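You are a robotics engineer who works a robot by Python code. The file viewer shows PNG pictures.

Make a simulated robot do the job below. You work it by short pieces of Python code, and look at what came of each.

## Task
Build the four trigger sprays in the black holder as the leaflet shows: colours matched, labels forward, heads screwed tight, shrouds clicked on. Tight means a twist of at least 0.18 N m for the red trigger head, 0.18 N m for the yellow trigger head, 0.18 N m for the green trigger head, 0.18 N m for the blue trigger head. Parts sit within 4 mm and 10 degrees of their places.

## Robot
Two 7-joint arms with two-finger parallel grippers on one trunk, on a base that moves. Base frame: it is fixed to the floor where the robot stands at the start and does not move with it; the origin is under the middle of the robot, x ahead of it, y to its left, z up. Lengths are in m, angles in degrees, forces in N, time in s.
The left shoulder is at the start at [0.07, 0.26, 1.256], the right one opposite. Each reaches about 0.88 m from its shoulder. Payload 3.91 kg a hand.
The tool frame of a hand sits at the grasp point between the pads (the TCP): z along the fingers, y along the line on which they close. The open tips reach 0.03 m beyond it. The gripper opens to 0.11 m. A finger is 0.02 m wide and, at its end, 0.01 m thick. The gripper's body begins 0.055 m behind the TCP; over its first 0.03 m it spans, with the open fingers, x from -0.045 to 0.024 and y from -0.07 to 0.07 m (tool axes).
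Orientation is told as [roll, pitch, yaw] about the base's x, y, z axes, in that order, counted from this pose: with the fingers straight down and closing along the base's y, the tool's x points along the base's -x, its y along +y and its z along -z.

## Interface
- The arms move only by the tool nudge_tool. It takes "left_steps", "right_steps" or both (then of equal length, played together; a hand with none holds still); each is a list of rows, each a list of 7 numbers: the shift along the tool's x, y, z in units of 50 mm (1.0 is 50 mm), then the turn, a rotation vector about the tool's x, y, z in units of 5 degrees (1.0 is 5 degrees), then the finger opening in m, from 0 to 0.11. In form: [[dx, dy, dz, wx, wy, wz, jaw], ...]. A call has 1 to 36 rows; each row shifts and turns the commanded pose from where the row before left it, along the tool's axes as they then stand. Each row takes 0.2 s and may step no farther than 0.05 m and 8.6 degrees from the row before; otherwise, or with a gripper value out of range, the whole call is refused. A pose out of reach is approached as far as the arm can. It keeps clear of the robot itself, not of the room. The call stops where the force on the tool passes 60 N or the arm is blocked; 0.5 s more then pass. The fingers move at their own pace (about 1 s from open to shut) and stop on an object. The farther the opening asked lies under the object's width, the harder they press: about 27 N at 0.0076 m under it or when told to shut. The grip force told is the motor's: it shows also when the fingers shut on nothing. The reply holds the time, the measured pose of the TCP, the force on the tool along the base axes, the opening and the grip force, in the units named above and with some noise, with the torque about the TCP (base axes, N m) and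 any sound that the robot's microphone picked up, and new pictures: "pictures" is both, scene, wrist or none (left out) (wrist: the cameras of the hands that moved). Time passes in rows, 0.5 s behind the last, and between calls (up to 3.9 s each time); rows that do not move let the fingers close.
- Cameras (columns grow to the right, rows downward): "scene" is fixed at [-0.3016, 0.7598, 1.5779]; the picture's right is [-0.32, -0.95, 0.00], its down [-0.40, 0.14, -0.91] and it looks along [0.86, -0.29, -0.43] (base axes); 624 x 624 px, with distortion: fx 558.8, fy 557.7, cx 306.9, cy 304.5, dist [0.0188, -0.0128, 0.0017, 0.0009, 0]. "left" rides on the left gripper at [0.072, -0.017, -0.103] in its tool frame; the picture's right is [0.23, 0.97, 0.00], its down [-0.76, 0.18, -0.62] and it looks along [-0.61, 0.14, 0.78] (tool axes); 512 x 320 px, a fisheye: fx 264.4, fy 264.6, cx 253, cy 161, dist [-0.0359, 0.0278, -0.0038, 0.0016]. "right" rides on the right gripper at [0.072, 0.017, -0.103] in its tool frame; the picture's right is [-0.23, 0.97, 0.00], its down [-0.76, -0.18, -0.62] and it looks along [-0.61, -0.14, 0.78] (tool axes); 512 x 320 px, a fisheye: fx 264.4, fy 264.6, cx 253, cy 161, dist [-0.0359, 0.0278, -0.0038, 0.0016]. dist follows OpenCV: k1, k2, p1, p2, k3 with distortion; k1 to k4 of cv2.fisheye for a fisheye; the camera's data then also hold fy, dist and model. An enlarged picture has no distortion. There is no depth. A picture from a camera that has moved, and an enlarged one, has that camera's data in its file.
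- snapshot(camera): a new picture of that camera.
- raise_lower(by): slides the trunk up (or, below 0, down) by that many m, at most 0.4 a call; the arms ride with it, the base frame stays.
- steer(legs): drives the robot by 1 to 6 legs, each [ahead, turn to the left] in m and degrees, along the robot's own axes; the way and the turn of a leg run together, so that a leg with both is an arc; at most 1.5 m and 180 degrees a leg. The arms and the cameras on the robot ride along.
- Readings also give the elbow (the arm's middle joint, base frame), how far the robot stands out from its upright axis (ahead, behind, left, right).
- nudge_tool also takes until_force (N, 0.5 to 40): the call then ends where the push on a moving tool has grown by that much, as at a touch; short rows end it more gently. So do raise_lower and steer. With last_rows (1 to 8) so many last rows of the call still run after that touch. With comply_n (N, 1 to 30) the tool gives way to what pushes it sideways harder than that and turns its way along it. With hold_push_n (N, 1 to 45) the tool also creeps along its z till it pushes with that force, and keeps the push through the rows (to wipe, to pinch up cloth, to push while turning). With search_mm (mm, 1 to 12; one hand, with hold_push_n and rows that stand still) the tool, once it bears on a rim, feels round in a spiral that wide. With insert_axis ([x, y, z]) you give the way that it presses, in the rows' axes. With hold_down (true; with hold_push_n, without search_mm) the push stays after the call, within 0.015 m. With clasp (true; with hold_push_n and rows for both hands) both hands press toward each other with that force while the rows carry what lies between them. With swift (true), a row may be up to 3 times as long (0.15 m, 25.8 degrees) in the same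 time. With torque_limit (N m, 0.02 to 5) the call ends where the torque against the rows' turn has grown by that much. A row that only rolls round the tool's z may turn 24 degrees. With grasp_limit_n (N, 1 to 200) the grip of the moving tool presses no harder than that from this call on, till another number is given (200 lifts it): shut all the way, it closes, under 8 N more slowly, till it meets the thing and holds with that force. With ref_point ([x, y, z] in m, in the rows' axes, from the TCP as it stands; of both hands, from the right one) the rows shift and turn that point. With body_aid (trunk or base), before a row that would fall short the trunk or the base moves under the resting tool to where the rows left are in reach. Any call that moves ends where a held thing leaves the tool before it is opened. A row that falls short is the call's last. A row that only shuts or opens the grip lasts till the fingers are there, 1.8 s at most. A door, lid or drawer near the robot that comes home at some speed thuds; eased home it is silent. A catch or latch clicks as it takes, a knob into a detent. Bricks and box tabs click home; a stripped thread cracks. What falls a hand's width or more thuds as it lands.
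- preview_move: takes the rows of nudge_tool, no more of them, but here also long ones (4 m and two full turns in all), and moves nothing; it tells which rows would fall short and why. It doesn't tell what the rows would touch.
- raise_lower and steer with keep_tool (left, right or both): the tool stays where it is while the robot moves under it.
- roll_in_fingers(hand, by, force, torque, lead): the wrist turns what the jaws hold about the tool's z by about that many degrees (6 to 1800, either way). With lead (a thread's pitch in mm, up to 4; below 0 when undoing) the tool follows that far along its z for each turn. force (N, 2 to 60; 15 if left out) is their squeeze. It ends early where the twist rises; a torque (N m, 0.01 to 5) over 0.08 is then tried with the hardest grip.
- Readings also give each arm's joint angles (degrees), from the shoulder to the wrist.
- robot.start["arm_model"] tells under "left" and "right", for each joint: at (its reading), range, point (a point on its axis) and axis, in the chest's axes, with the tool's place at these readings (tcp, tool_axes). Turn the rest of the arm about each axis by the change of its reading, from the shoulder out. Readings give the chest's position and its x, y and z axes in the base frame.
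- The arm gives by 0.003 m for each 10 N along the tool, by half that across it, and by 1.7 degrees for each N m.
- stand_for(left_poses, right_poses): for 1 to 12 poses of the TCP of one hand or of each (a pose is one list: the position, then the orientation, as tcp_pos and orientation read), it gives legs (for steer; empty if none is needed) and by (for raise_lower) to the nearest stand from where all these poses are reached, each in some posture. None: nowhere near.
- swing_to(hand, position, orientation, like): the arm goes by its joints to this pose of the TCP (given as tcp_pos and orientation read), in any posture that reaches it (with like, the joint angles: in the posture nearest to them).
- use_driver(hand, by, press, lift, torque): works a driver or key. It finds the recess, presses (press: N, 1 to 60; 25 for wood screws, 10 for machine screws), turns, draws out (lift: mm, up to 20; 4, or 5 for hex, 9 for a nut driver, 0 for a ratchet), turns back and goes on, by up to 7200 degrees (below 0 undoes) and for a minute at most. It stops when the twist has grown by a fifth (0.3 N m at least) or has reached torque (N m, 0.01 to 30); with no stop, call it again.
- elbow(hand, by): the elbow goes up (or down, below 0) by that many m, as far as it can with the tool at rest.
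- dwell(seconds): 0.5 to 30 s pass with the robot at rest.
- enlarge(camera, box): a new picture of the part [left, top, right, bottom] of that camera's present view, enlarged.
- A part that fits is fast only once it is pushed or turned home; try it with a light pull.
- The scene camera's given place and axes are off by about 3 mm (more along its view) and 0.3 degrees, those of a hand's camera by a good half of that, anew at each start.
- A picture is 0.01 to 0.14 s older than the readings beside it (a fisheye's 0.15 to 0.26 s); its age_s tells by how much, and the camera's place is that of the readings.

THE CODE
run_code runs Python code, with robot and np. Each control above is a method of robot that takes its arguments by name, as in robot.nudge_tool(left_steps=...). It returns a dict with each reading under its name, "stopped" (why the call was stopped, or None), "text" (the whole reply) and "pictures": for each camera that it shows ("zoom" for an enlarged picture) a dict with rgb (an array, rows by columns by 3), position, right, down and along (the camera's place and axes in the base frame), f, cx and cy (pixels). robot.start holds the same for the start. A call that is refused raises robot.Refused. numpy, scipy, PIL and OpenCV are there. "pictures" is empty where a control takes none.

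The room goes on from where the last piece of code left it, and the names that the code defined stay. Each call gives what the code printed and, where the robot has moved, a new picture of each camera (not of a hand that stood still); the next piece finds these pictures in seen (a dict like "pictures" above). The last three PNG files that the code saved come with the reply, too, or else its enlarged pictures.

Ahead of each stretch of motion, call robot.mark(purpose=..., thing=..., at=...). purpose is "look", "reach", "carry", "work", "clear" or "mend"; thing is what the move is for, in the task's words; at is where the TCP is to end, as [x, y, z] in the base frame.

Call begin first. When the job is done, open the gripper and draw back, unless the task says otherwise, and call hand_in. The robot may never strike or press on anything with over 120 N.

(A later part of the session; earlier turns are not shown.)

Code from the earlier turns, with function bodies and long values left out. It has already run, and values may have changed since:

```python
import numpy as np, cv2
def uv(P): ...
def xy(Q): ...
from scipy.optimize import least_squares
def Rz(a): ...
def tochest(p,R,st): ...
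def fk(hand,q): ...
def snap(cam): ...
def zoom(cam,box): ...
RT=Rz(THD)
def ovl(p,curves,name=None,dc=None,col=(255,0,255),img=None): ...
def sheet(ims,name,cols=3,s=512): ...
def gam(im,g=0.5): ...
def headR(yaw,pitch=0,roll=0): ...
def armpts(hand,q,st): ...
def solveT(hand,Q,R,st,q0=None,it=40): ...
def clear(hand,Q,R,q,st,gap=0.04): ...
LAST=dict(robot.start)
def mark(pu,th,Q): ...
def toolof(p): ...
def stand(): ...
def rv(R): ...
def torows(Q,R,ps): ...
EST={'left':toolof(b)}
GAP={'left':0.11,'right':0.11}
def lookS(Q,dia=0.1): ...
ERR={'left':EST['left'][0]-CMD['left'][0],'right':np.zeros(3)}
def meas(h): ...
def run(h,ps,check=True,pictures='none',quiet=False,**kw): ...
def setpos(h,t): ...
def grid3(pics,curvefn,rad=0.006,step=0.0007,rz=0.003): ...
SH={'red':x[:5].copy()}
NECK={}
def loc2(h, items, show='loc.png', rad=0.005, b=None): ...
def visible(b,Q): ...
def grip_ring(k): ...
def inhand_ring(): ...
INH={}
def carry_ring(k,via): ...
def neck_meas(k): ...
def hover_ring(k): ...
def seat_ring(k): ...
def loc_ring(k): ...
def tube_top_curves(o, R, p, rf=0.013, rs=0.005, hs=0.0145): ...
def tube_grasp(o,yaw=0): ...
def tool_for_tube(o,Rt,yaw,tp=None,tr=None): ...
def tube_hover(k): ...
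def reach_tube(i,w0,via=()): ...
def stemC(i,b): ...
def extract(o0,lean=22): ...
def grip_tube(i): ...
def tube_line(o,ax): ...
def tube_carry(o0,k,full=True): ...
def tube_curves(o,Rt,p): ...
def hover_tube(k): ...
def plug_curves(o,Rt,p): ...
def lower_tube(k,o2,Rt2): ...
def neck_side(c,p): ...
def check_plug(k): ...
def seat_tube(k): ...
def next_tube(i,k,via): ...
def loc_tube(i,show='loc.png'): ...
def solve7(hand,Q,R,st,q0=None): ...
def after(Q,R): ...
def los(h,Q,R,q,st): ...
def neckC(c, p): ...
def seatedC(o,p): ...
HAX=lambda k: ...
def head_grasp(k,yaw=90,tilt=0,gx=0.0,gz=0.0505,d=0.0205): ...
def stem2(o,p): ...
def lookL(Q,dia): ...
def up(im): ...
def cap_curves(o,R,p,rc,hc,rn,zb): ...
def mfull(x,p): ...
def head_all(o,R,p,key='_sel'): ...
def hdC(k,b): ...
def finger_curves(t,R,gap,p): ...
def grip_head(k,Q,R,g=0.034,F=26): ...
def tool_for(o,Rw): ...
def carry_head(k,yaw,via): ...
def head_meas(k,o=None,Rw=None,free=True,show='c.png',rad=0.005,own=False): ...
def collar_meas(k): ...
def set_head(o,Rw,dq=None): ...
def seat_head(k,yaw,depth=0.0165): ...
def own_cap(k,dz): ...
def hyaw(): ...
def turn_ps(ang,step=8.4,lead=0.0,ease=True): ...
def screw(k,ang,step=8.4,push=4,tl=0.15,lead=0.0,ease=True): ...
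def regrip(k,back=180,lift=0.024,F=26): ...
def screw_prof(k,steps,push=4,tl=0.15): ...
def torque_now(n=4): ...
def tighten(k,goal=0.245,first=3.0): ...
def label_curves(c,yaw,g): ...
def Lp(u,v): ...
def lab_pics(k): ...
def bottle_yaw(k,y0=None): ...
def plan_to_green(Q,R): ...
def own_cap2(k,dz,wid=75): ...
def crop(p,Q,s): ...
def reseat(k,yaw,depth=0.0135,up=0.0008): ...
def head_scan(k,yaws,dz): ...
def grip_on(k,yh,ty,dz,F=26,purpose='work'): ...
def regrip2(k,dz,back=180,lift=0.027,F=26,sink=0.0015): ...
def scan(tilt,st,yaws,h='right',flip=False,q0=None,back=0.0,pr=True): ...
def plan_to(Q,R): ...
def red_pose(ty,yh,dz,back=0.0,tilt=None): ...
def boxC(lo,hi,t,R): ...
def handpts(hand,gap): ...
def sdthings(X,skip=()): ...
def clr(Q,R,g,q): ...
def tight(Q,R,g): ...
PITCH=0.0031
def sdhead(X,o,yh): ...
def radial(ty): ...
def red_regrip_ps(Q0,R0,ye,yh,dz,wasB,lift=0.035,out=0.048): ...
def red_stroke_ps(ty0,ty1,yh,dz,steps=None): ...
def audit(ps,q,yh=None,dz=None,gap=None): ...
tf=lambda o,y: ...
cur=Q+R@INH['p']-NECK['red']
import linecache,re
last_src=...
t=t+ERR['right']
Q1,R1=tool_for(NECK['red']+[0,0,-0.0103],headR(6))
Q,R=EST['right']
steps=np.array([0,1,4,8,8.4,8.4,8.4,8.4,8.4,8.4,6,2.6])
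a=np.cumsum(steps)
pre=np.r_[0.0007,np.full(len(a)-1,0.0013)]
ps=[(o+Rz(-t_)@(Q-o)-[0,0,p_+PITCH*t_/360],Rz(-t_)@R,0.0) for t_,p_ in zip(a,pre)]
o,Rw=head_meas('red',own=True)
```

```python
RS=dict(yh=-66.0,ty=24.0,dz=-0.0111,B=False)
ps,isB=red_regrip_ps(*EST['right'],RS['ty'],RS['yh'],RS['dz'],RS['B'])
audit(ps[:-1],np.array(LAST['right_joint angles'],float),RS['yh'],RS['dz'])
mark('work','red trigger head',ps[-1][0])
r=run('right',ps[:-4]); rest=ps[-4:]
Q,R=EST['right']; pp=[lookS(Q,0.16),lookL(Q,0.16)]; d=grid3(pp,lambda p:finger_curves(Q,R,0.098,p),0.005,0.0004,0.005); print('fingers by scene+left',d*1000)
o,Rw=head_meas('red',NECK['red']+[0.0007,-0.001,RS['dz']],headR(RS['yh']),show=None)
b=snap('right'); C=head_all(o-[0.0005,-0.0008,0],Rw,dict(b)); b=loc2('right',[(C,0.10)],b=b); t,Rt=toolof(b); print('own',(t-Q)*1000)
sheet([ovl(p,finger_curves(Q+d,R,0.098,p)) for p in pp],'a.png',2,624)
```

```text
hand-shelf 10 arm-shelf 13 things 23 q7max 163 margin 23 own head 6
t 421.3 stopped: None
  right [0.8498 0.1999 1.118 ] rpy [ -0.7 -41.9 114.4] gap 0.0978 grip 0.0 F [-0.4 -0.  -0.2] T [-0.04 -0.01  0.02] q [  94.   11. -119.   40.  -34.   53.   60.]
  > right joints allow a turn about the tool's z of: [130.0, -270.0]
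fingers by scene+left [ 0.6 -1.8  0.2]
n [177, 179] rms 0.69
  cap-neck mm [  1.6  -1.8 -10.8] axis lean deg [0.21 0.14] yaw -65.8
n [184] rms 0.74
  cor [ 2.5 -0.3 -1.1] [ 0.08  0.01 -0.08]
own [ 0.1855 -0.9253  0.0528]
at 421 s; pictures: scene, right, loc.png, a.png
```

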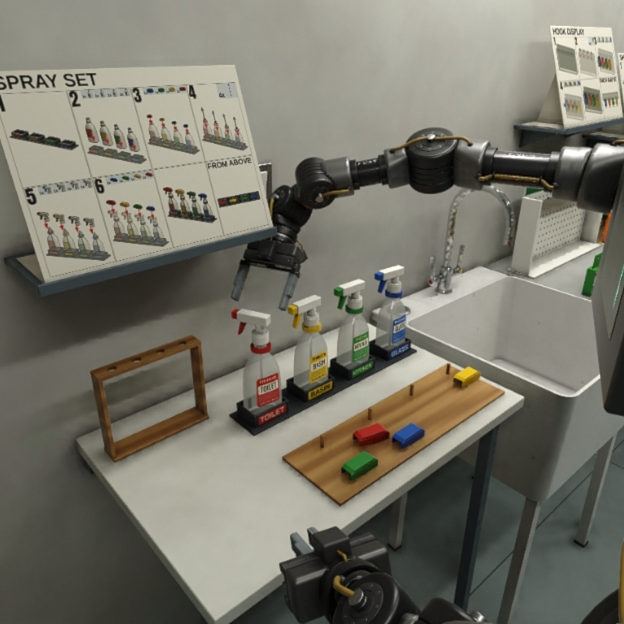

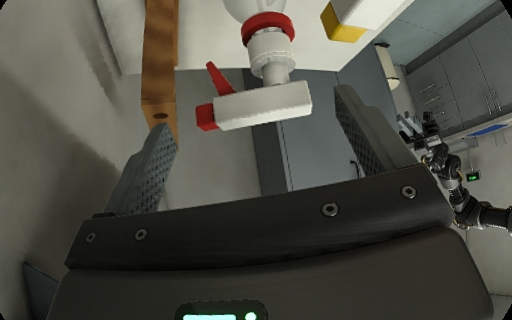

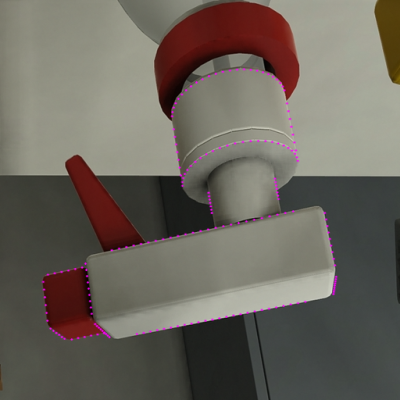

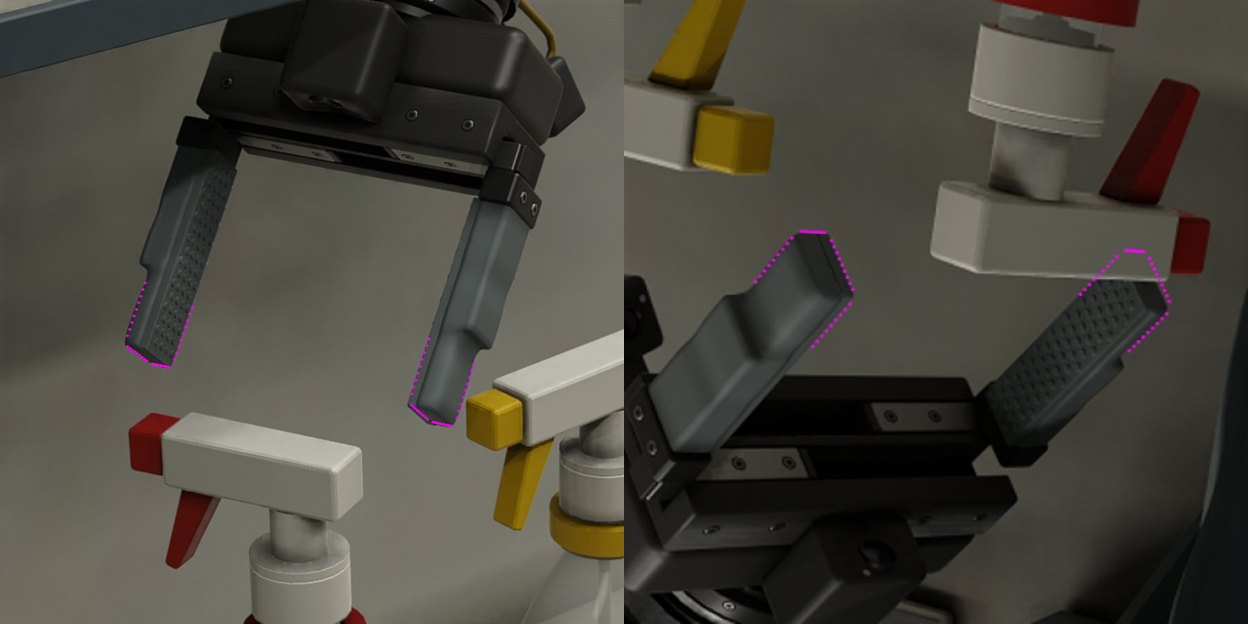

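```python
qn=np.array(LAST['right_joint angles'],float); print('now',np.round(np.array(clear('right',*EST['right'],qn,stand(),0.098))*1000)); audit(rest[:-1],qn)
def red_grip(rest,isB):
    r=run('right',rest,grasp_limit_n=26,until_force=8); g=r['right_finger_gap']
    assert not r['stopped'] and (0.076<g<0.083 if isB else 0.017<g<0.022),g
    RS['B']=isB; RS['ty']+=90; Q,R=EST['right']; INH['p']=R.T@(NECK['red']+[0,0,RS['dz']]-Q); INH['R']=R.T@headR(RS['yh']); return r
def red_stroke(ye,steps=None,tl=0.2):
    ps=red_stroke_ps(RS['ty'],ye,RS['yh'],RS['dz'],steps); mark('work','red trigger head',ps[-1][0])
    r=run('right',ps,torque_limit=tl)
    if not r['stopped']:
        a=RS['ty']-ye; RS['yh']-=a; RS['dz']-=PITCH*a/360; RS['ty']=ye
    print(RS); return r
r=red_grip(rest,isB); r=red_stroke(29)
o,Rw=head_meas('red',own=True)
```

```text
now [10. 43.]
hand-shelf 16 arm-shelf 13 things 28 q7max 64 margin 26 own head 99
t 424.5 stopped: None
  right [0.836  0.2305 1.0938] rpy [ -0.5 -41.9 114.3] gap 0.079 grip 27.6 F [-0.9  0.4  0.5] T [-0.01  0.01  0.02] q [  90.    6. -120.   34.  -32.   53.   62.]
  > right joints allow a turn about the tool's z of: [130.0, -270.0]
t 427.4 stopped: None
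  right [0.8103 0.2122 1.0932] rpy [ -0.4 -42.4  29.7] gap 0.079 grip 26.6 F [ 0.8 -1.   1. ] T [-0.12 -0.01 -0.06] q [ 88.  12. -96.  80. -62. -39. 148.]
  > right joints allow a turn about the tool's z of: [210.0, -350.0]
{'yh': -151.0, 'ty': 29, 'dz': -0.011831944444444445, 'B': np.True_}
n [135, 159] rms 0.74
  cap-neck mm [  0.8  -1.5 -11.8] axis lean deg [0.14 0.03] yaw -150.7
at 427 s; pictures: scene, right, c.png
```

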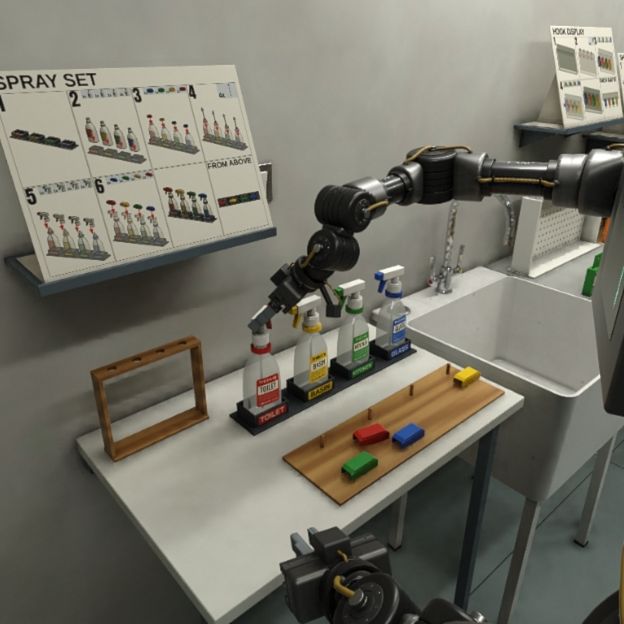

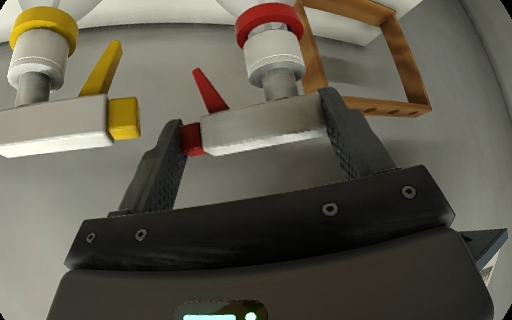

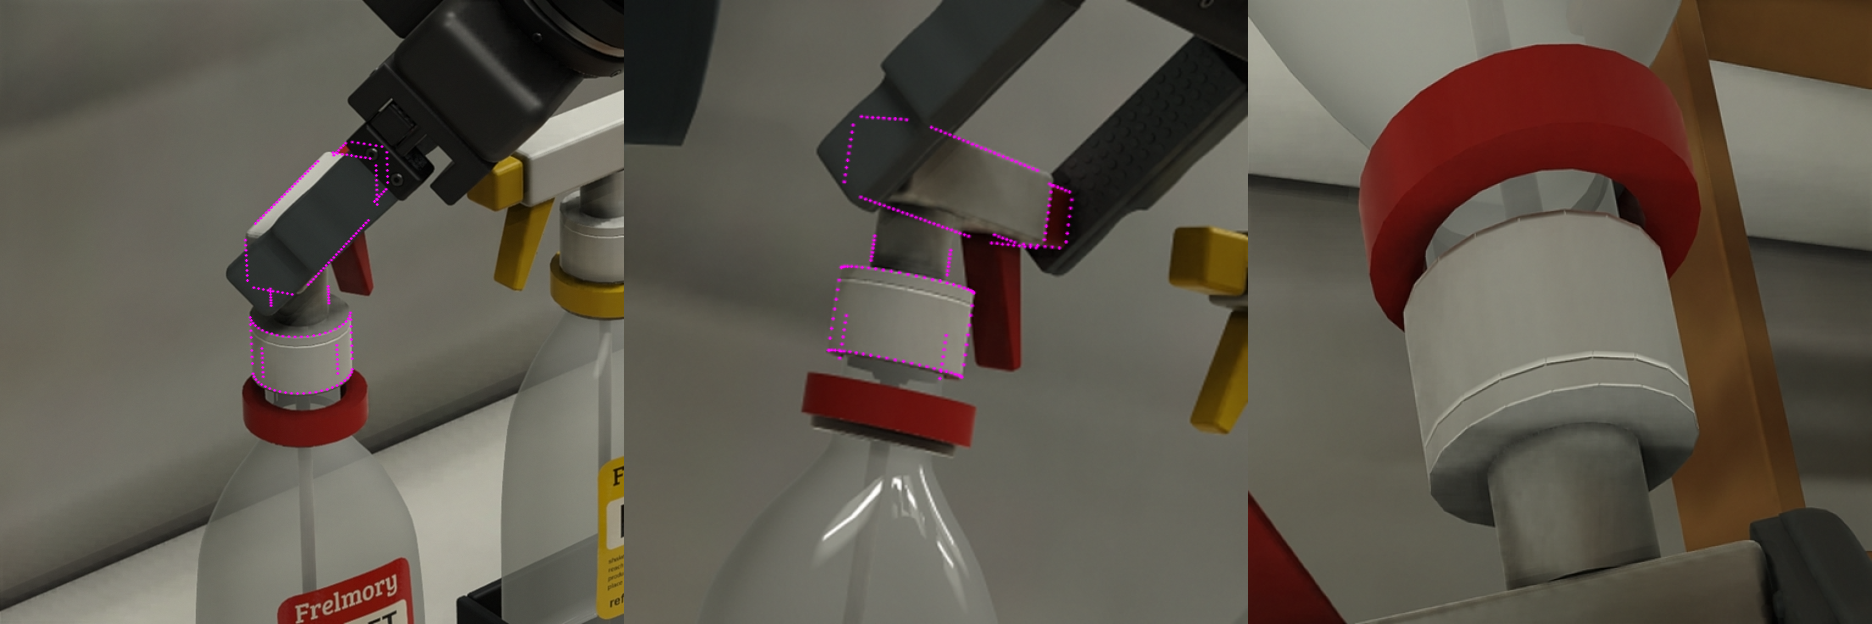

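```python
def red_swing():
    ps,isB=red_regrip_ps(*EST['right'],RS['ty'],RS['yh'],RS['dz'],RS['B'])
    q,res=audit(ps[:-1],np.array(LAST['right_joint angles'],float),RS['yh'],RS['dz']); assert res[:,:3].min()>4
    mark('work','red trigger head',ps[-1][0]); r=run('right',ps[:-4]); assert not r['stopped']
    o,Rw=head_meas('red',NECK['red']+[0.0009,-0.0013,RS['dz']],headR(RS['yh']),show='c.png',rad=0.003)
    y=np.degrees(np.arctan2(-Rw[0,0],Rw[1,0])); assert abs((y-RS['yh']+180)%360-180)<3 and np.linalg.norm((o-NECK['red'])[:2]-[0.0009,-0.0013])<0.003
    return ps[-4:],isB
for ye in(24,24):
    rest,isB=red_swing(); r=red_grip(rest,isB); r=red_stroke(ye); assert not r['stopped']
o,Rw=head_meas('red',own=True)
```

```text
hand-shelf 13 arm-shelf 15 things 8 q7max 157 margin 25 own head 3
t 431.6 stopped: None
  right [0.8367 0.1939 1.1181] rpy [ -0.3 -42.1 119.4] gap 0.0366 grip 0.1 F [-0.2 -0.  -0.4] T [0.   0.01 0.01] q [  93.   10. -117.   38.  -42.   56.   50.]
  > right joints allow a turn about the tool's z of: [140.0, -260.0]
n [183, 175] rms 0.68
  cap-neck mm [  1.3  -0.9 -11.4] axis lean deg [ 0.01 -0.23] yaw -150.6
t 434.1 stopped: None
  right [0.82   0.2235 1.0937] rpy [ -0.4 -41.9 119.4] gap 0.0193 grip 26.8 F [ 0.2  0.6 -0.5] T [-0.02 -0.04  0.  ] q [  90.    6. -116.   35.  -40.   54.   52.]
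  > right joints allow a turn about the tool's z of: [140.0, -260.0]
t 437.2 stopped: None
  right [0.8001 0.2313 1.0936] rpy [ -0.3 -42.2  24.5] gap 0.0193 grip 27.0 F [-0.4  0.6 -0.6] T [-0.05  0.02  0.01] q [ 83.   7. -86.  74. -71. -46. 149.]
  > right joints allow a turn about the tool's z of: [210.0, -360.0]
{'yh': -246.0, 'ty': 24, 'dz': -0.012650000000000002, 'B': np.False_}
hand-shelf 24 arm-shelf 27 things 23 q7max 163 margin 20 own head 6
t 441.8 stopped: None
  right [0.8157 0.1833 1.1168] rpy [ -0.8 -42.1 114.5] gap 0.0982 grip 0.1 F [ 0.   0.  -0.1] T [0.01 0.01 0.  ] q [ 89.  18. -96.  53. -54.  35.  47.]
  > right joints allow a turn about the tool's z of: [150.0, -260.0]
n [175, 182] rms 0.7
  cap-neck mm [  1.3  -0.7 -12.3] axis lean deg [ 0.12 -0.65] yaw 114.1
t 444.9 stopped: None
  right [0.8017 0.2148 1.0933] rpy [ -0.9 -42.1 114.5] gap 0.0786 grip 27.3 F [0.9 0.1 0.5] T [-0.05  0.04 -0.03] q [ 87.  14. -96.  49. -52.  33.  48.]
  > right joints allow a turn about the tool's z of: [170.0, -260.0]
t 447.8 stopped: None
  right [0.7915 0.2474 1.0932] rpy [ -0.5 -42.4  24.5] gap 0.0786 grip 27.2 F [-1.2 -0.3  0.6] T [-0.19 -0.01  0.04] q [ 80.   4. -80.  70. -72. -51. 146.]
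  > right joints allow a turn about the tool's z of: [200.0, -360.0]
{'yh': -336.0, 'ty': 24, 'dz': -0.013425000000000001, 'B': np.True_}
n [147, 152] rms 0.69
  cap-neck mm [  1.7  -2.  -13.2] axis lean deg [0.33 0.08] yaw 24.6
at 448 s; pictures: scene, right, c.png
```

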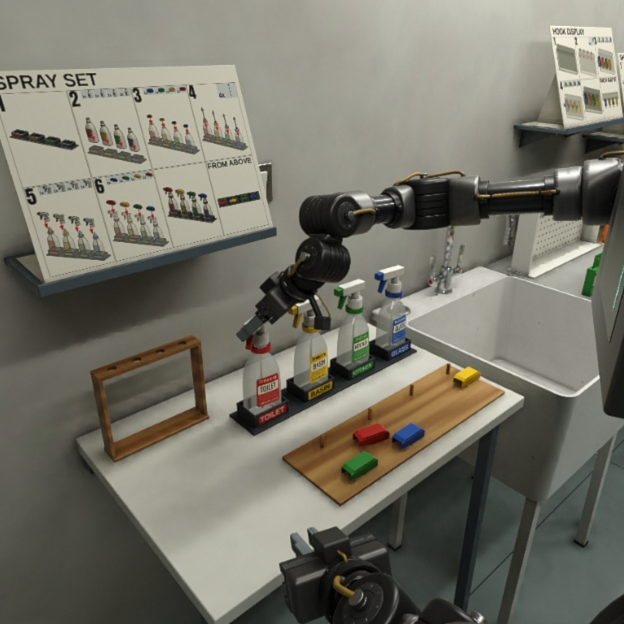

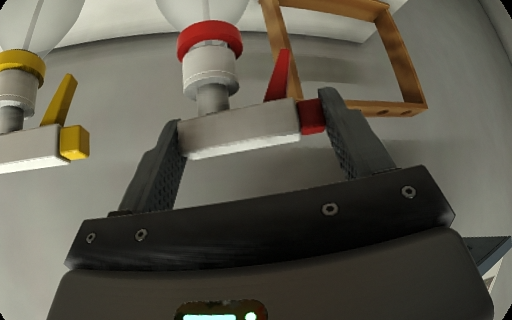

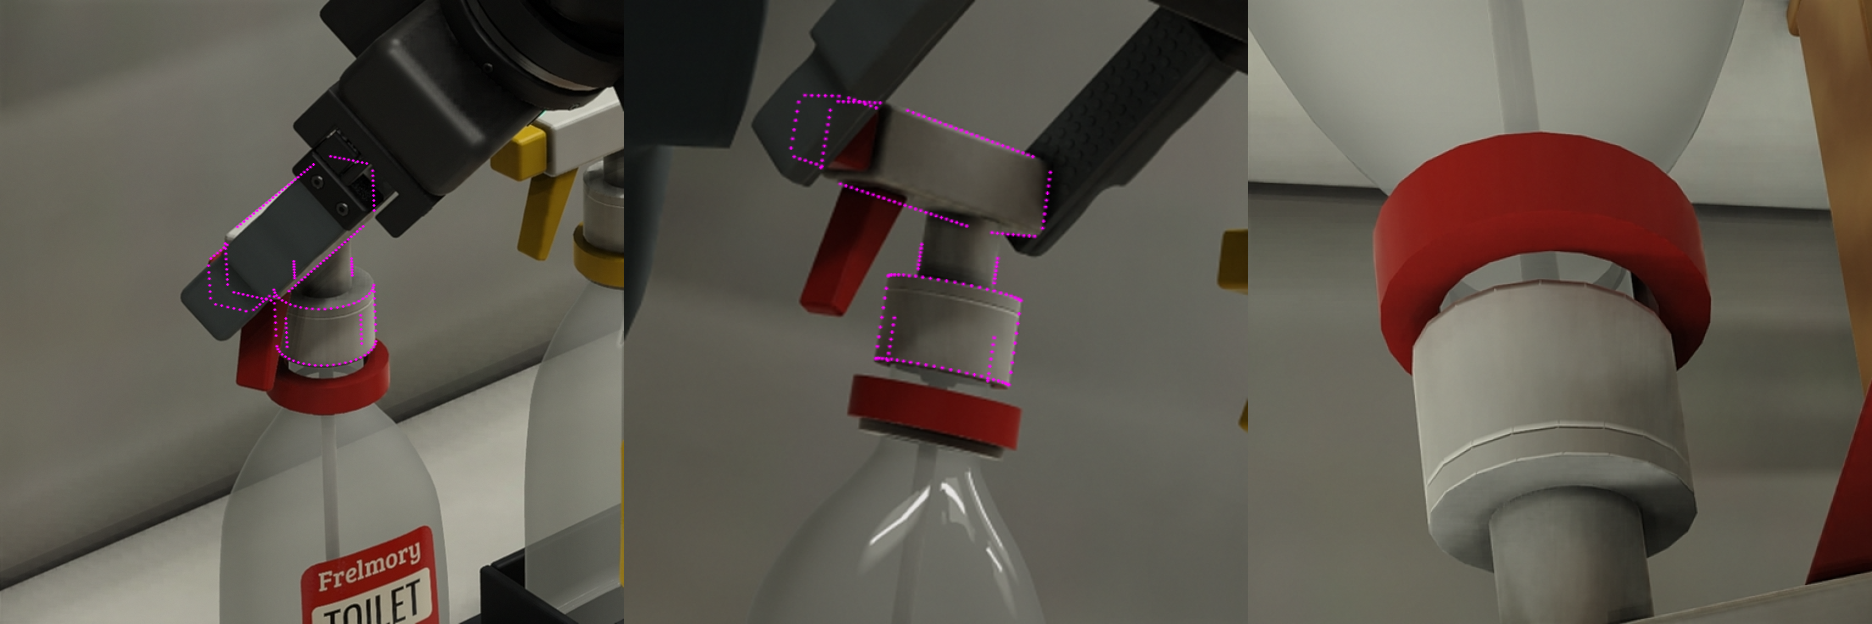

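```python
for ye in(24,29):
    rest,isB=red_swing(); r=red_grip(rest,isB); r=red_stroke(ye); assert not r['stopped']
o,Rw=head_meas('red',own=True)
```

```text
hand-shelf 18 arm-shelf 20 things 24 q7max 166 margin 17 own head 3
t 452.2 stopped: None
  right [0.8325 0.1914 1.116 ] rpy [ -0.3 -42.3 114.4] gap 0.0364 grip 0.2 F [-0.5  0.3  0.4] T [ 0.01 -0.05  0.02] q [ 89.  12. -97.  38. -60.  41.  39.]
  > right joints allow a turn about the tool's z of: [150.0, -260.0]
n [166, 170] rms 0.67
  cap-neck mm [  1.   -1.1 -13. ] axis lean deg [0.39 0.23] yaw 24.6
t 454.9 stopped: None
  right [0.8191 0.223  1.0926] rpy [ -0.3 -42.1 114.3] gap 0.0196 grip 27.4 F [ 0.4  0.3 -0.9] T [0.   0.   0.06] q [ 87.   7. -98.  34. -57.  41.  40.]
  > right joints allow a turn about the tool's z of: [140.0, -270.0]
t 458.1 stopped: None
  right [0.8    0.2294 1.0929] rpy [ -0.  -42.2  23.8] gap 0.0193 grip 27.2 F [-0.3 -0.7 -1.1] T [-0.14 -0.04  0.05] q [ 74.   7. -69.  73. -75. -58. 139.]
  > right joints allow a turn about the tool's z of: [210.0, -360.0]
{'yh': -426.0, 'ty': 24, 'dz': -0.0142, 'B': np.False_}
hand-shelf 12 arm-shelf 14 things 21 q7max 162 margin 15 own head 6
t 462.3 stopped: None
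  right [0.8506 0.1989 1.1174] rpy [ -0.5 -42.1 114.5] gap 0.0987 grip 0.1 F [0.  0.6 0. ] T [-0.01 -0.03  0.03] q [  90.    3. -111.   20.  -57.   57.   38.]
  > right joints allow a turn about the tool's z of: [130.0, -270.0]
n [178, 179] rms 0.74
  cap-neck mm [  2.1  -1.1 -14.1] axis lean deg [ 0.19 -0.06] yaw -65.5
t 465.8 stopped: None
  right [0.8364 0.2303 1.0923] rpy [ -0.3 -42.  114.4] gap 0.0788 grip 27.1 F [0.4 0.8 0.1] T [-0.02  0.03  0.  ] q [  88.   -1. -114.   18.  -49.   57.   44.]
  > right joints allow a turn about the tool's z of: [130.0, -270.0]
t 468.8 stopped: None
  right [0.8103 0.2128 1.0916] rpy [ -0.1 -42.5  29. ] gap 0.0788 grip 26.6 F [ 0.5  0.9 -0.1] T [ 0.01 -0.03  0.01] q [ 66.  10. -57.  77. -73. -62. 123.]
  > right joints allow a turn about the tool's z of: [210.0, -350.0]
{'yh': -511.0, 'ty': 29, 'dz': -0.014931944444444446, 'B': np.True_}
n [133, 159] rms 0.75
  cap-neck mm [  1.3  -0.8 -14. ] axis lean deg [0.6  0.48] yaw -151.4
at 469 s; pictures: scene, right, c.png
```

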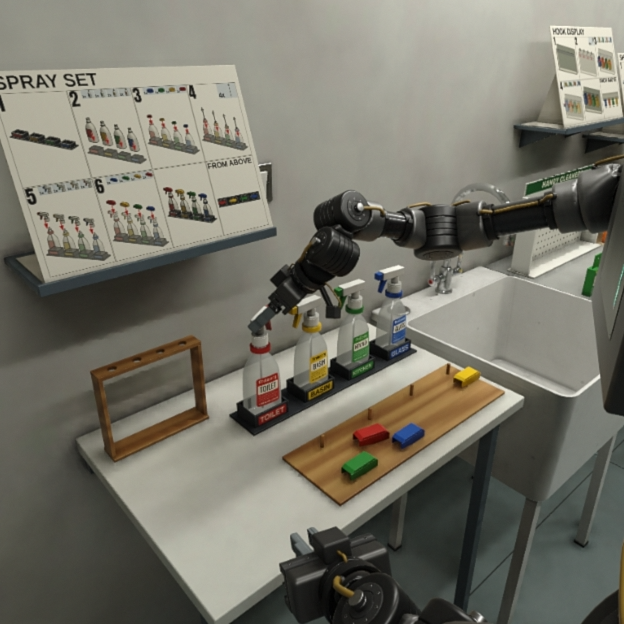

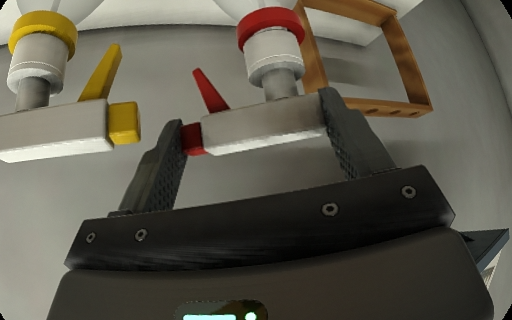

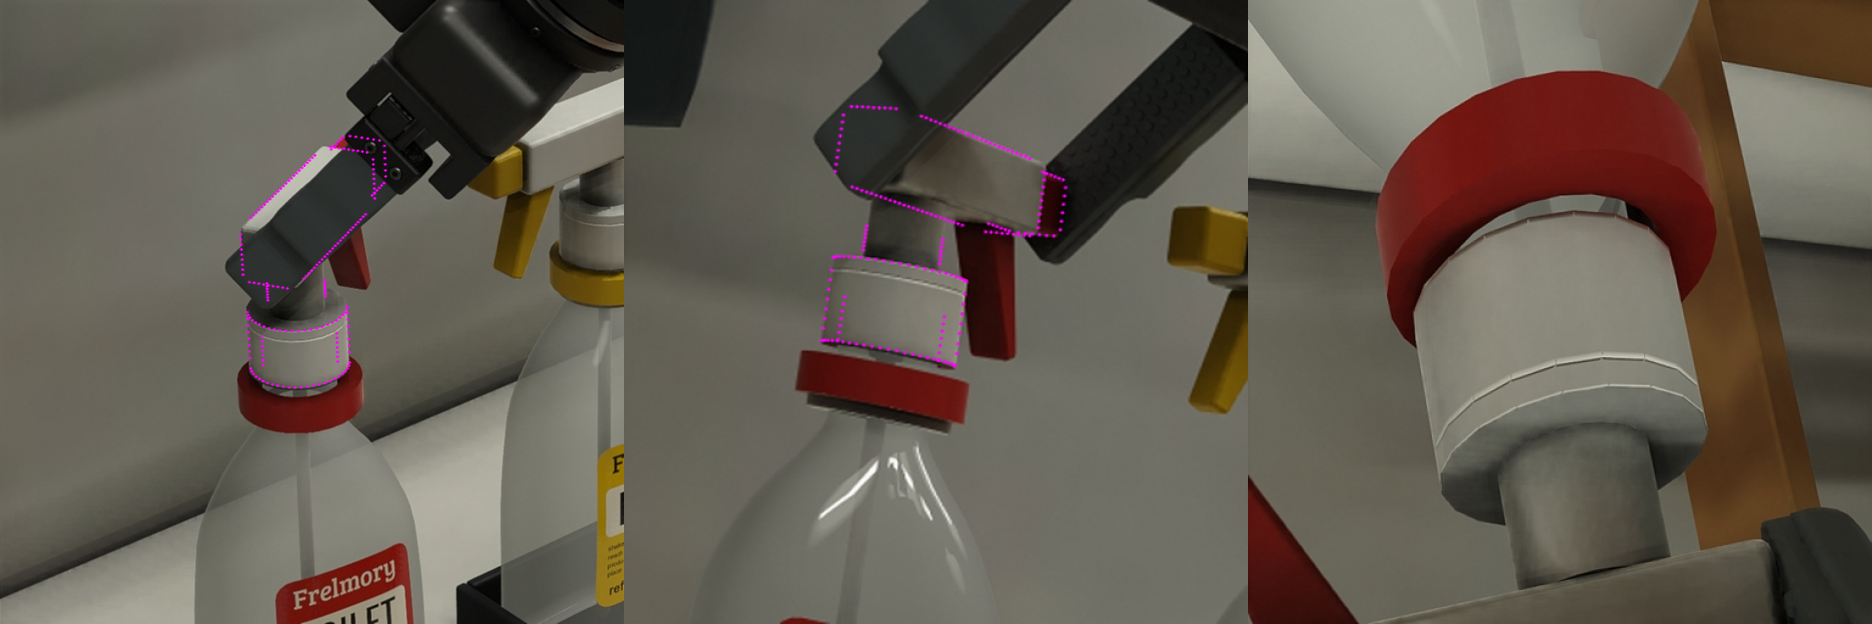

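```python
print(stand(),uv(LAST['right_elbow']) if 'right_elbow' in LAST else [k for k in LAST if 'elbow' in k])
qn=np.array(LAST['right_joint angles'],float); X=armpts('right',qn,stand()); print(sorted([(round(v*1000),k) for k,v in sdthings(X).items()])[:3],X[:,2].min())
st=stand()
ps,isB=red_regrip_ps(*EST['right'],RS['ty'],RS['yh'],RS['dz'],RS['B']); q,res=audit(ps[:-1],qn,RS['yh'],RS['dz']); print(q.round())
print(robot.preview_move(right_steps=torows(*EST['right'],ps))['text'])
```

```text
(0.1575, 0.0279, 49.1, 1.3544) [ 0.6658 -0.1166  1.2205]
[(130, 'top green'), (132, 'top blue'), (134, 'top yellow')] 1.1345776768302245
hand-shelf 16 arm-shelf 17 things 6 q7max 155 margin 14 own head 3
[  90.    6. -119.   37.  -34.   55.   57.]
every row is in reach
at 469 s; pictures: scene
```

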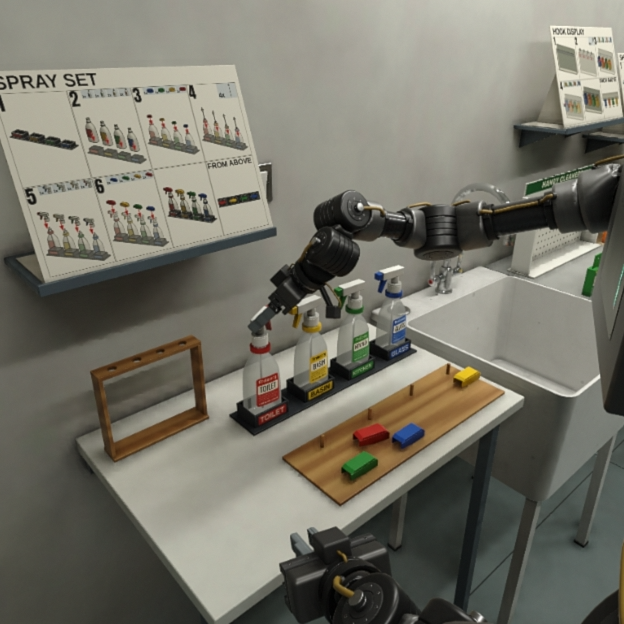

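```python
Qe,Re=ps[-1][:2]
def swivel(Q,R,q,q3):
    pc,Rc=tochest(xy(Q),RT@R,st)
    def f(x):
        qq=np.insert(x,2,q3); t,Rr,_,_=fk('right',qq); return np.r_[(t-pc)*1000,rv(Rr@Rc.T)*200]
    o_=least_squares(f,np.delete(q,2)); return np.insert(o_.x,2,q3)
qq=q.copy(); worst=99
for q3 in(-120,-105,-90,-75,-60,-45):
    qq=swivel(Qe,Re,qq,q3); cl=clear('right',Qe,Re,qq,st,0.036)[1]*1000; worst=min(worst,cl); print(qq.round(),round(cl))
assert worst>6
for ye in(24,24):
    rest,isB=red_swing(); r=red_grip(rest,isB); r=red_stroke(ye); assert not r['stopped']
o,Rw=head_meas('red',own=True)
```

```text
[  91.    7. -120.   38.  -33.   55.   58.] 17
[  87.    2. -105.   24.  -58.   50.   34.] 17
[ 85.   3. -90.  22. -68.  37.  24.] 21
[ 83.   3. -75.  19. -75.  24.  15.] 25
[ 82.   2. -60.  15. -79.  10.   8.] 27
[ 81.   2. -45.  11. -81.  -4.   1.] 28
hand-shelf 16 arm-shelf 17 things 6 q7max 155 margin 14 own head 3
t 473.1 stopped: None
  right [0.8362 0.1929 1.1155] rpy [ -0.5 -42.1 119.4] gap 0.0363 grip 0.0 F [ 0.   0.  -0.3] T [ 0.01 -0.    0.  ] q [  90.    4. -111.   23.  -59.   58.   33.]
  > right joints allow a turn about the tool's z of: [140.0, -260.0]
n [184, 177] rms 0.64
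  cap-neck mm [  1.2  -1.  -14.4] axis lean deg [ 0.17 -0.16] yaw -150.7
t 475.9 stopped: None
  right [0.8193 0.2227 1.0908] rpy [ -0.5 -42.1 119.3] gap 0.0194 grip 26.5 F [ 0.1 -0.2  0.8] T [ 0.03  0.01 -0.02] q [  88.    0. -111.   21.  -55.   56.   36.]
  > right joints allow a turn about the tool's z of: [130.0, -260.0]
t 479.0 stopped: None
  right [0.7999 0.2301 1.0912] rpy [ -0.4 -42.3  24.5] gap 0.0194 grip 27.1 F [-0.9 -0.1  0.3] T [-0.09 -0.02 -0.03] q [ 64.   4. -51.  72. -74. -71. 123.]
  > right joints allow a turn about the tool's z of: [200.0, -360.0]
{'yh': -606.0, 'ty': 24, 'dz': -0.01575, 'B': np.False_}
hand-shelf 26 arm-shelf 17 things 21 q7max 99 margin -2 own head 6
t 483.1 stopped: None
  right [0.8154 0.1844 1.114 ] rpy [ -0.3 -42.  114.3] gap 0.0978 grip 0.1 F [ 0.6 -0.2 -0.4] T [-0.03  0.03 -0.02] q [ 84.  15. -77.  42. -72.  24.  31.]
  > right joints allow a turn about the tool's z of: [150.0, -260.0]
n [176, 182] rms 0.71
  cap-neck mm [  2.   -1.1 -15.7] axis lean deg [ 0.12 -0.58] yaw 114.0
t 486.4 stopped: None
  right [0.8015 0.215  1.0905] rpy [ -0.2 -42.  114.2] gap 0.0787 grip 26.9 F [-0.2 -0.4 -0.1] T [-0.12  0.04  0.  ] q [ 82.  10. -78.  38. -69.  24.  32.]
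  > right joints allow a turn about the tool's z of: [170.0, -260.0]
t 489.3 stopped: None
  right [0.7921 0.2485 1.0901] rpy [ -0.1 -42.1  24.4] gap 0.0787 grip 26.9 F [-0.2  0.1 -0.6] T [-0.04  0.06  0.01] q [ 69.   3. -59.  69. -74. -66. 129.]
  > right joints allow a turn about the tool's z of: [200.0, -360.0]
{'yh': -696.0, 'ty': 24, 'dz': -0.016525, 'B': np.True_}
n [148, 157] rms 0.77
  cap-neck mm [  2.7  -2.  -16.3] axis lean deg [0.02 0.87] yaw 24.2
at 489 s; pictures: scene, right, c.png
```

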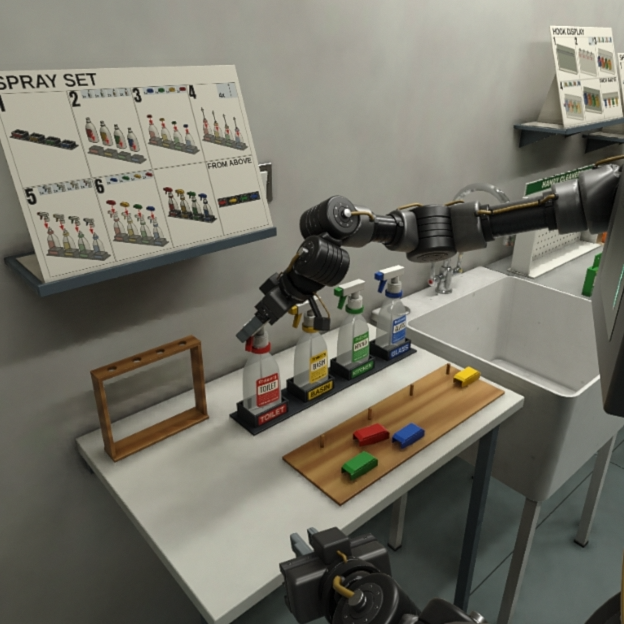

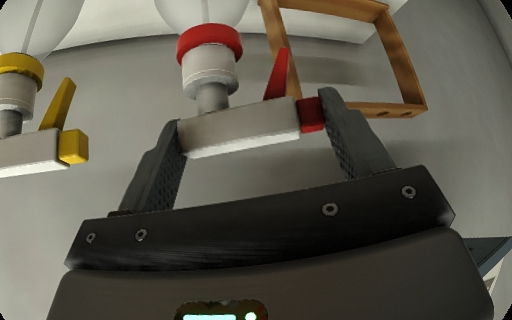

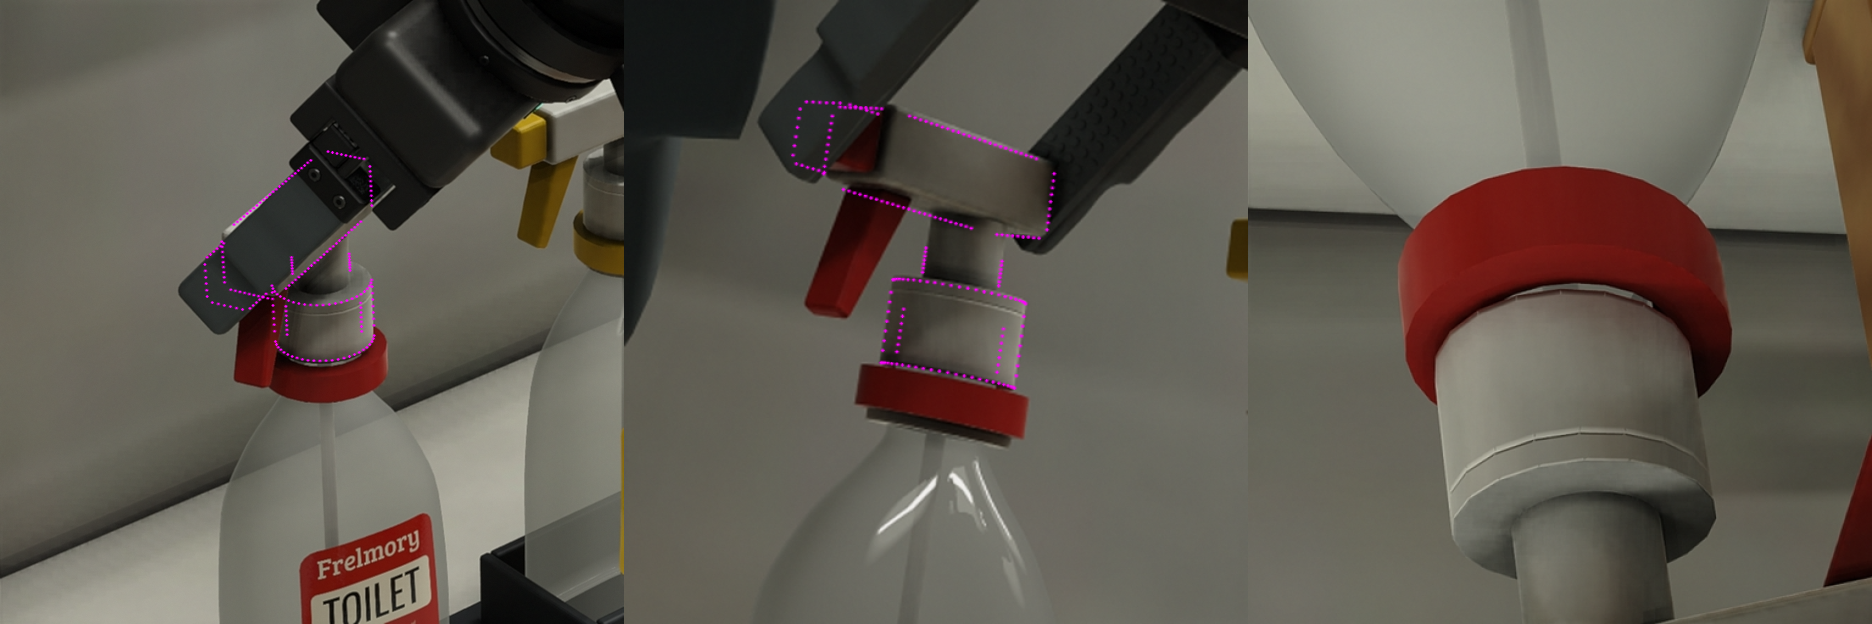

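```python
rest,isB=red_swing(); r=red_grip(rest,isB)
steps=[3,6,6,4,2.5,1.5,1]+[0.8]*13
r=red_stroke(114-sum(steps),steps,tl=0.30); print(hyaw())
o,Rw=head_meas('red',own=True); bottle_yaw('red')
```

```text
hand-shelf 21 arm-shelf -4 things 22 q7max 124 margin -1 own head 3
Traceback (most recent call last):
  File "code160", line 2, in <module>
    rest,isB=red_swing(); r=red_grip(rest,isB)
             ~~~~~~~~~^^
  File "code156", line 4, in red_swing
    q,res=audit(ps[:-1],np.array(LAST['right_joint angles'],float),RS['yh'],RS['dz']); assert res[:,:3].min()>4
                                                                                              ^^^^^^^^^^^^^^^^^
AssertionError
at 489 s; pictures: none, as the robot has not moved
```

```python
ps,isB=red_regrip_ps(*EST['right'],RS['ty'],RS['yh'],RS['dz'],RS['B']); qn=np.array(LAST['right_joint angles'],float)
q=qn.copy()
for Q_,R_,g in ps[:-1:2]:
    q,e,m=solveT('right',Q_,R_,st,q,25); print(q.round(),np.round(np.array(clear('right',Q_,R_,q,st,g))*1000))
for q3e in(-110,-90,-70,-55):
    qq=qn.copy(); cl=[]
    for i,(Q_,R_,g) in enumerate(ps[:-1]):
        qq=swivel(Q_,R_,qq,qn[2]+(q3e-qn[2])*min(1,i/14)); cl.append(clear('right',Q_,R_,qq,st,g)[1]*1000)
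    print(q3e,round(min(cl)),qq.round())
```

```text
[ 66.   2. -54.  69. -72. -70. 124.] [68. 64.]
[ 68.   2. -53.  71. -81. -69. 131.] [58. 85.]
[ 87.  11. -89.  81. -66. -39. 142.] [ 47. 102.]
[ 91.  18. -97.  89. -52. -28. 129.] [43. 90.]
[ 91.  26. -99.  91. -43. -16. 111.] [36. 81.]
[ 91.  28. -99.  85. -40.  -0.  93.] [31. 75.]
[  92.   26. -101.   72.  -40.   19.   76.] [30. 73.]
[  94.   18. -109.   53.  -41.   41.   59.] [24. 65.]
[  93.   14. -112.   47.  -40.   46.   56.] [21. 49.]
[  90.   11. -112.   44.  -39.   45.   57.] [25. 26.]
-110 21 [  89.    9. -110.   42.  -41.   45.   55.]
-90 20 [ 85.   3. -90.  22. -67.  37.  28.]
-70 24 [ 83.   3. -70.  17. -75.  19.  16.]
-55 27 [ 81.   2. -55.  13. -79.   5.   9.]
at 489 s; pictures: none, as the robot has not moved
```

```python
mark('work','red trigger head',ps[-1][0]); r=run('right',ps[:-4]); assert not r['stopped']
o,Rw=head_meas('red',NECK['red']+[0.0012,-0.0013,RS['dz']],headR(RS['yh']),show=None,rad=0.003)
y=np.degrees(np.arctan2(-Rw[0,0],Rw[1,0])); assert abs((y-RS['yh']+180)%360-180)<3
r=red_grip(ps[-4:],isB)
steps=[3,6,6,4,2.5,1.5,1]+[0.8]*13
r=red_stroke(114-sum(steps),steps,tl=0.30); print(hyaw())
o,Rw=head_meas('red',own=True); bottle_yaw('red')
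```

```text
t 493.7 stopped: None
  right [0.8334 0.1909 1.114 ] rpy [ -0.1 -42.2 114.2] gap 0.0366 grip 0.1 F [ 0.5  0.2 -0.2] T [-0.02  0.03  0.02] q [ 88.   8. -92.  27. -69.  39.  28.]
  > right joints allow a turn about the tool's z of: [150.0, -260.0]
n [165, 169] rms 0.63
  cap-neck mm [  1.   -0.9 -16.1] axis lean deg [0.36 0.24] yaw 24.5
t 496.2 stopped: None
  right [0.8193 0.2228 1.0906] rpy [ -0.  -42.1 114.1] gap 0.0192 grip 27.0 F [-0.   0.2 -0.1] T [ 0.01 -0.    0.03] q [ 86.   3. -96.  24. -63.  42.  32.]
  > right joints allow a turn about the tool's z of: [140.0, -270.0]
t 502.3 stopped: stopped in row 18 (right hand): the torque grew by the amount asked; the commanded pose is now the measured one
  right [0.8095 0.2217 1.0902] rpy [ -0.4 -42.   83. ] gap 0.019 grip 27.1 F [0.  0.  0.5] T [-0.07 -0.    0.06] q [ 72.  19. -64.  68. -60. -12.  68.]
  > right joints allow a turn about the tool's z of: [130.0, -290.0]
  > stopped in row 18 (right hand): the torque grew by the amount asked; the commanded pose is now the measured one
  est [0.8124 0.2243 1.0885] meas [0.8114 0.2222 1.0901]
{'yh': -696.0, 'ty': 114, 'dz': -0.016525, 'B': np.False_}
-7.279999999999956
n [166, 170] rms 0.71
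  cap-neck mm [  0.5  -0.8 -16.3] axis lean deg [0.39 0.12] yaw -6.8
  bottle red yaw -6.0 [0.1 0.3]
at 502 s; pictures: scene, right, c.png
```

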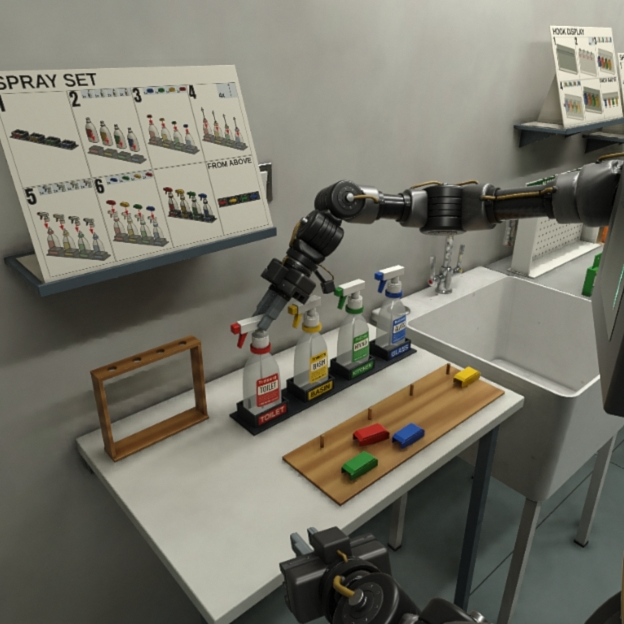

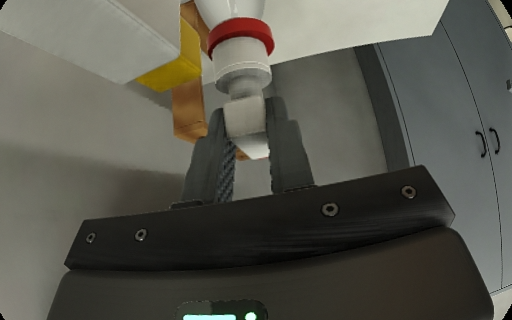

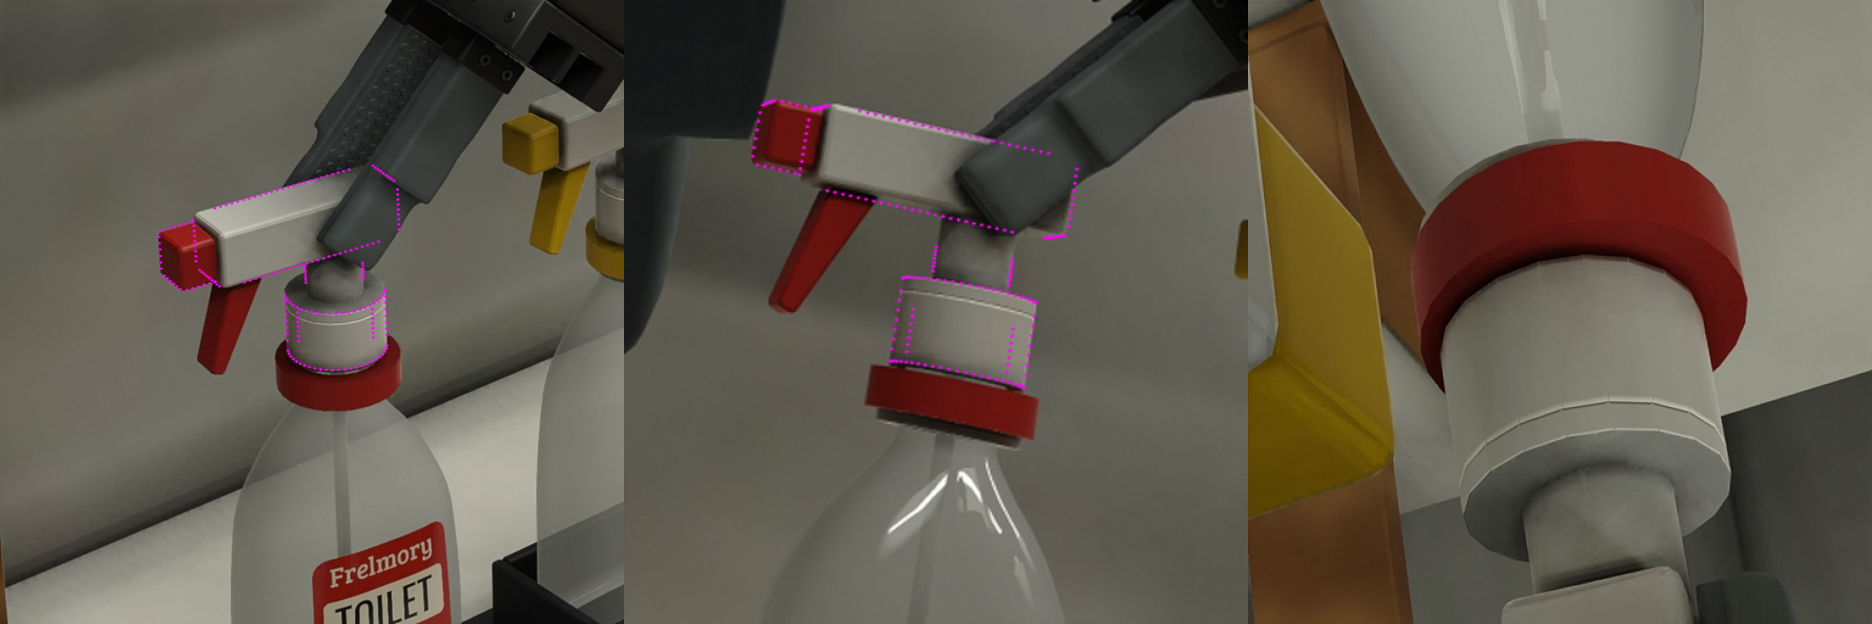

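```python
z1=zoom('scene',[105,180,175,250]); z2=zoom('scene',[160,160,230,230]); 
p3=lookL(SH['green'][:3]-[0,0,0.012],0.09); p4=lookL(SH['red'][:3]-[0,0,0.012],0.09); p5=lookS(SH['green'][:3]-[0,0,0.012],0.09); z3=zoom('scene',[205,160,275,230])
sheet([z1['rgb'],z2['rgb'],z3['rgb'],gam(up(p3['rgb'])),gam(up(p4['rgb'])),gam(p5['rgb'])],'a.png',3,624)
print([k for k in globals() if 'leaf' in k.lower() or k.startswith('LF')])
```

```text
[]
at 502 s; pictures: a.png
```

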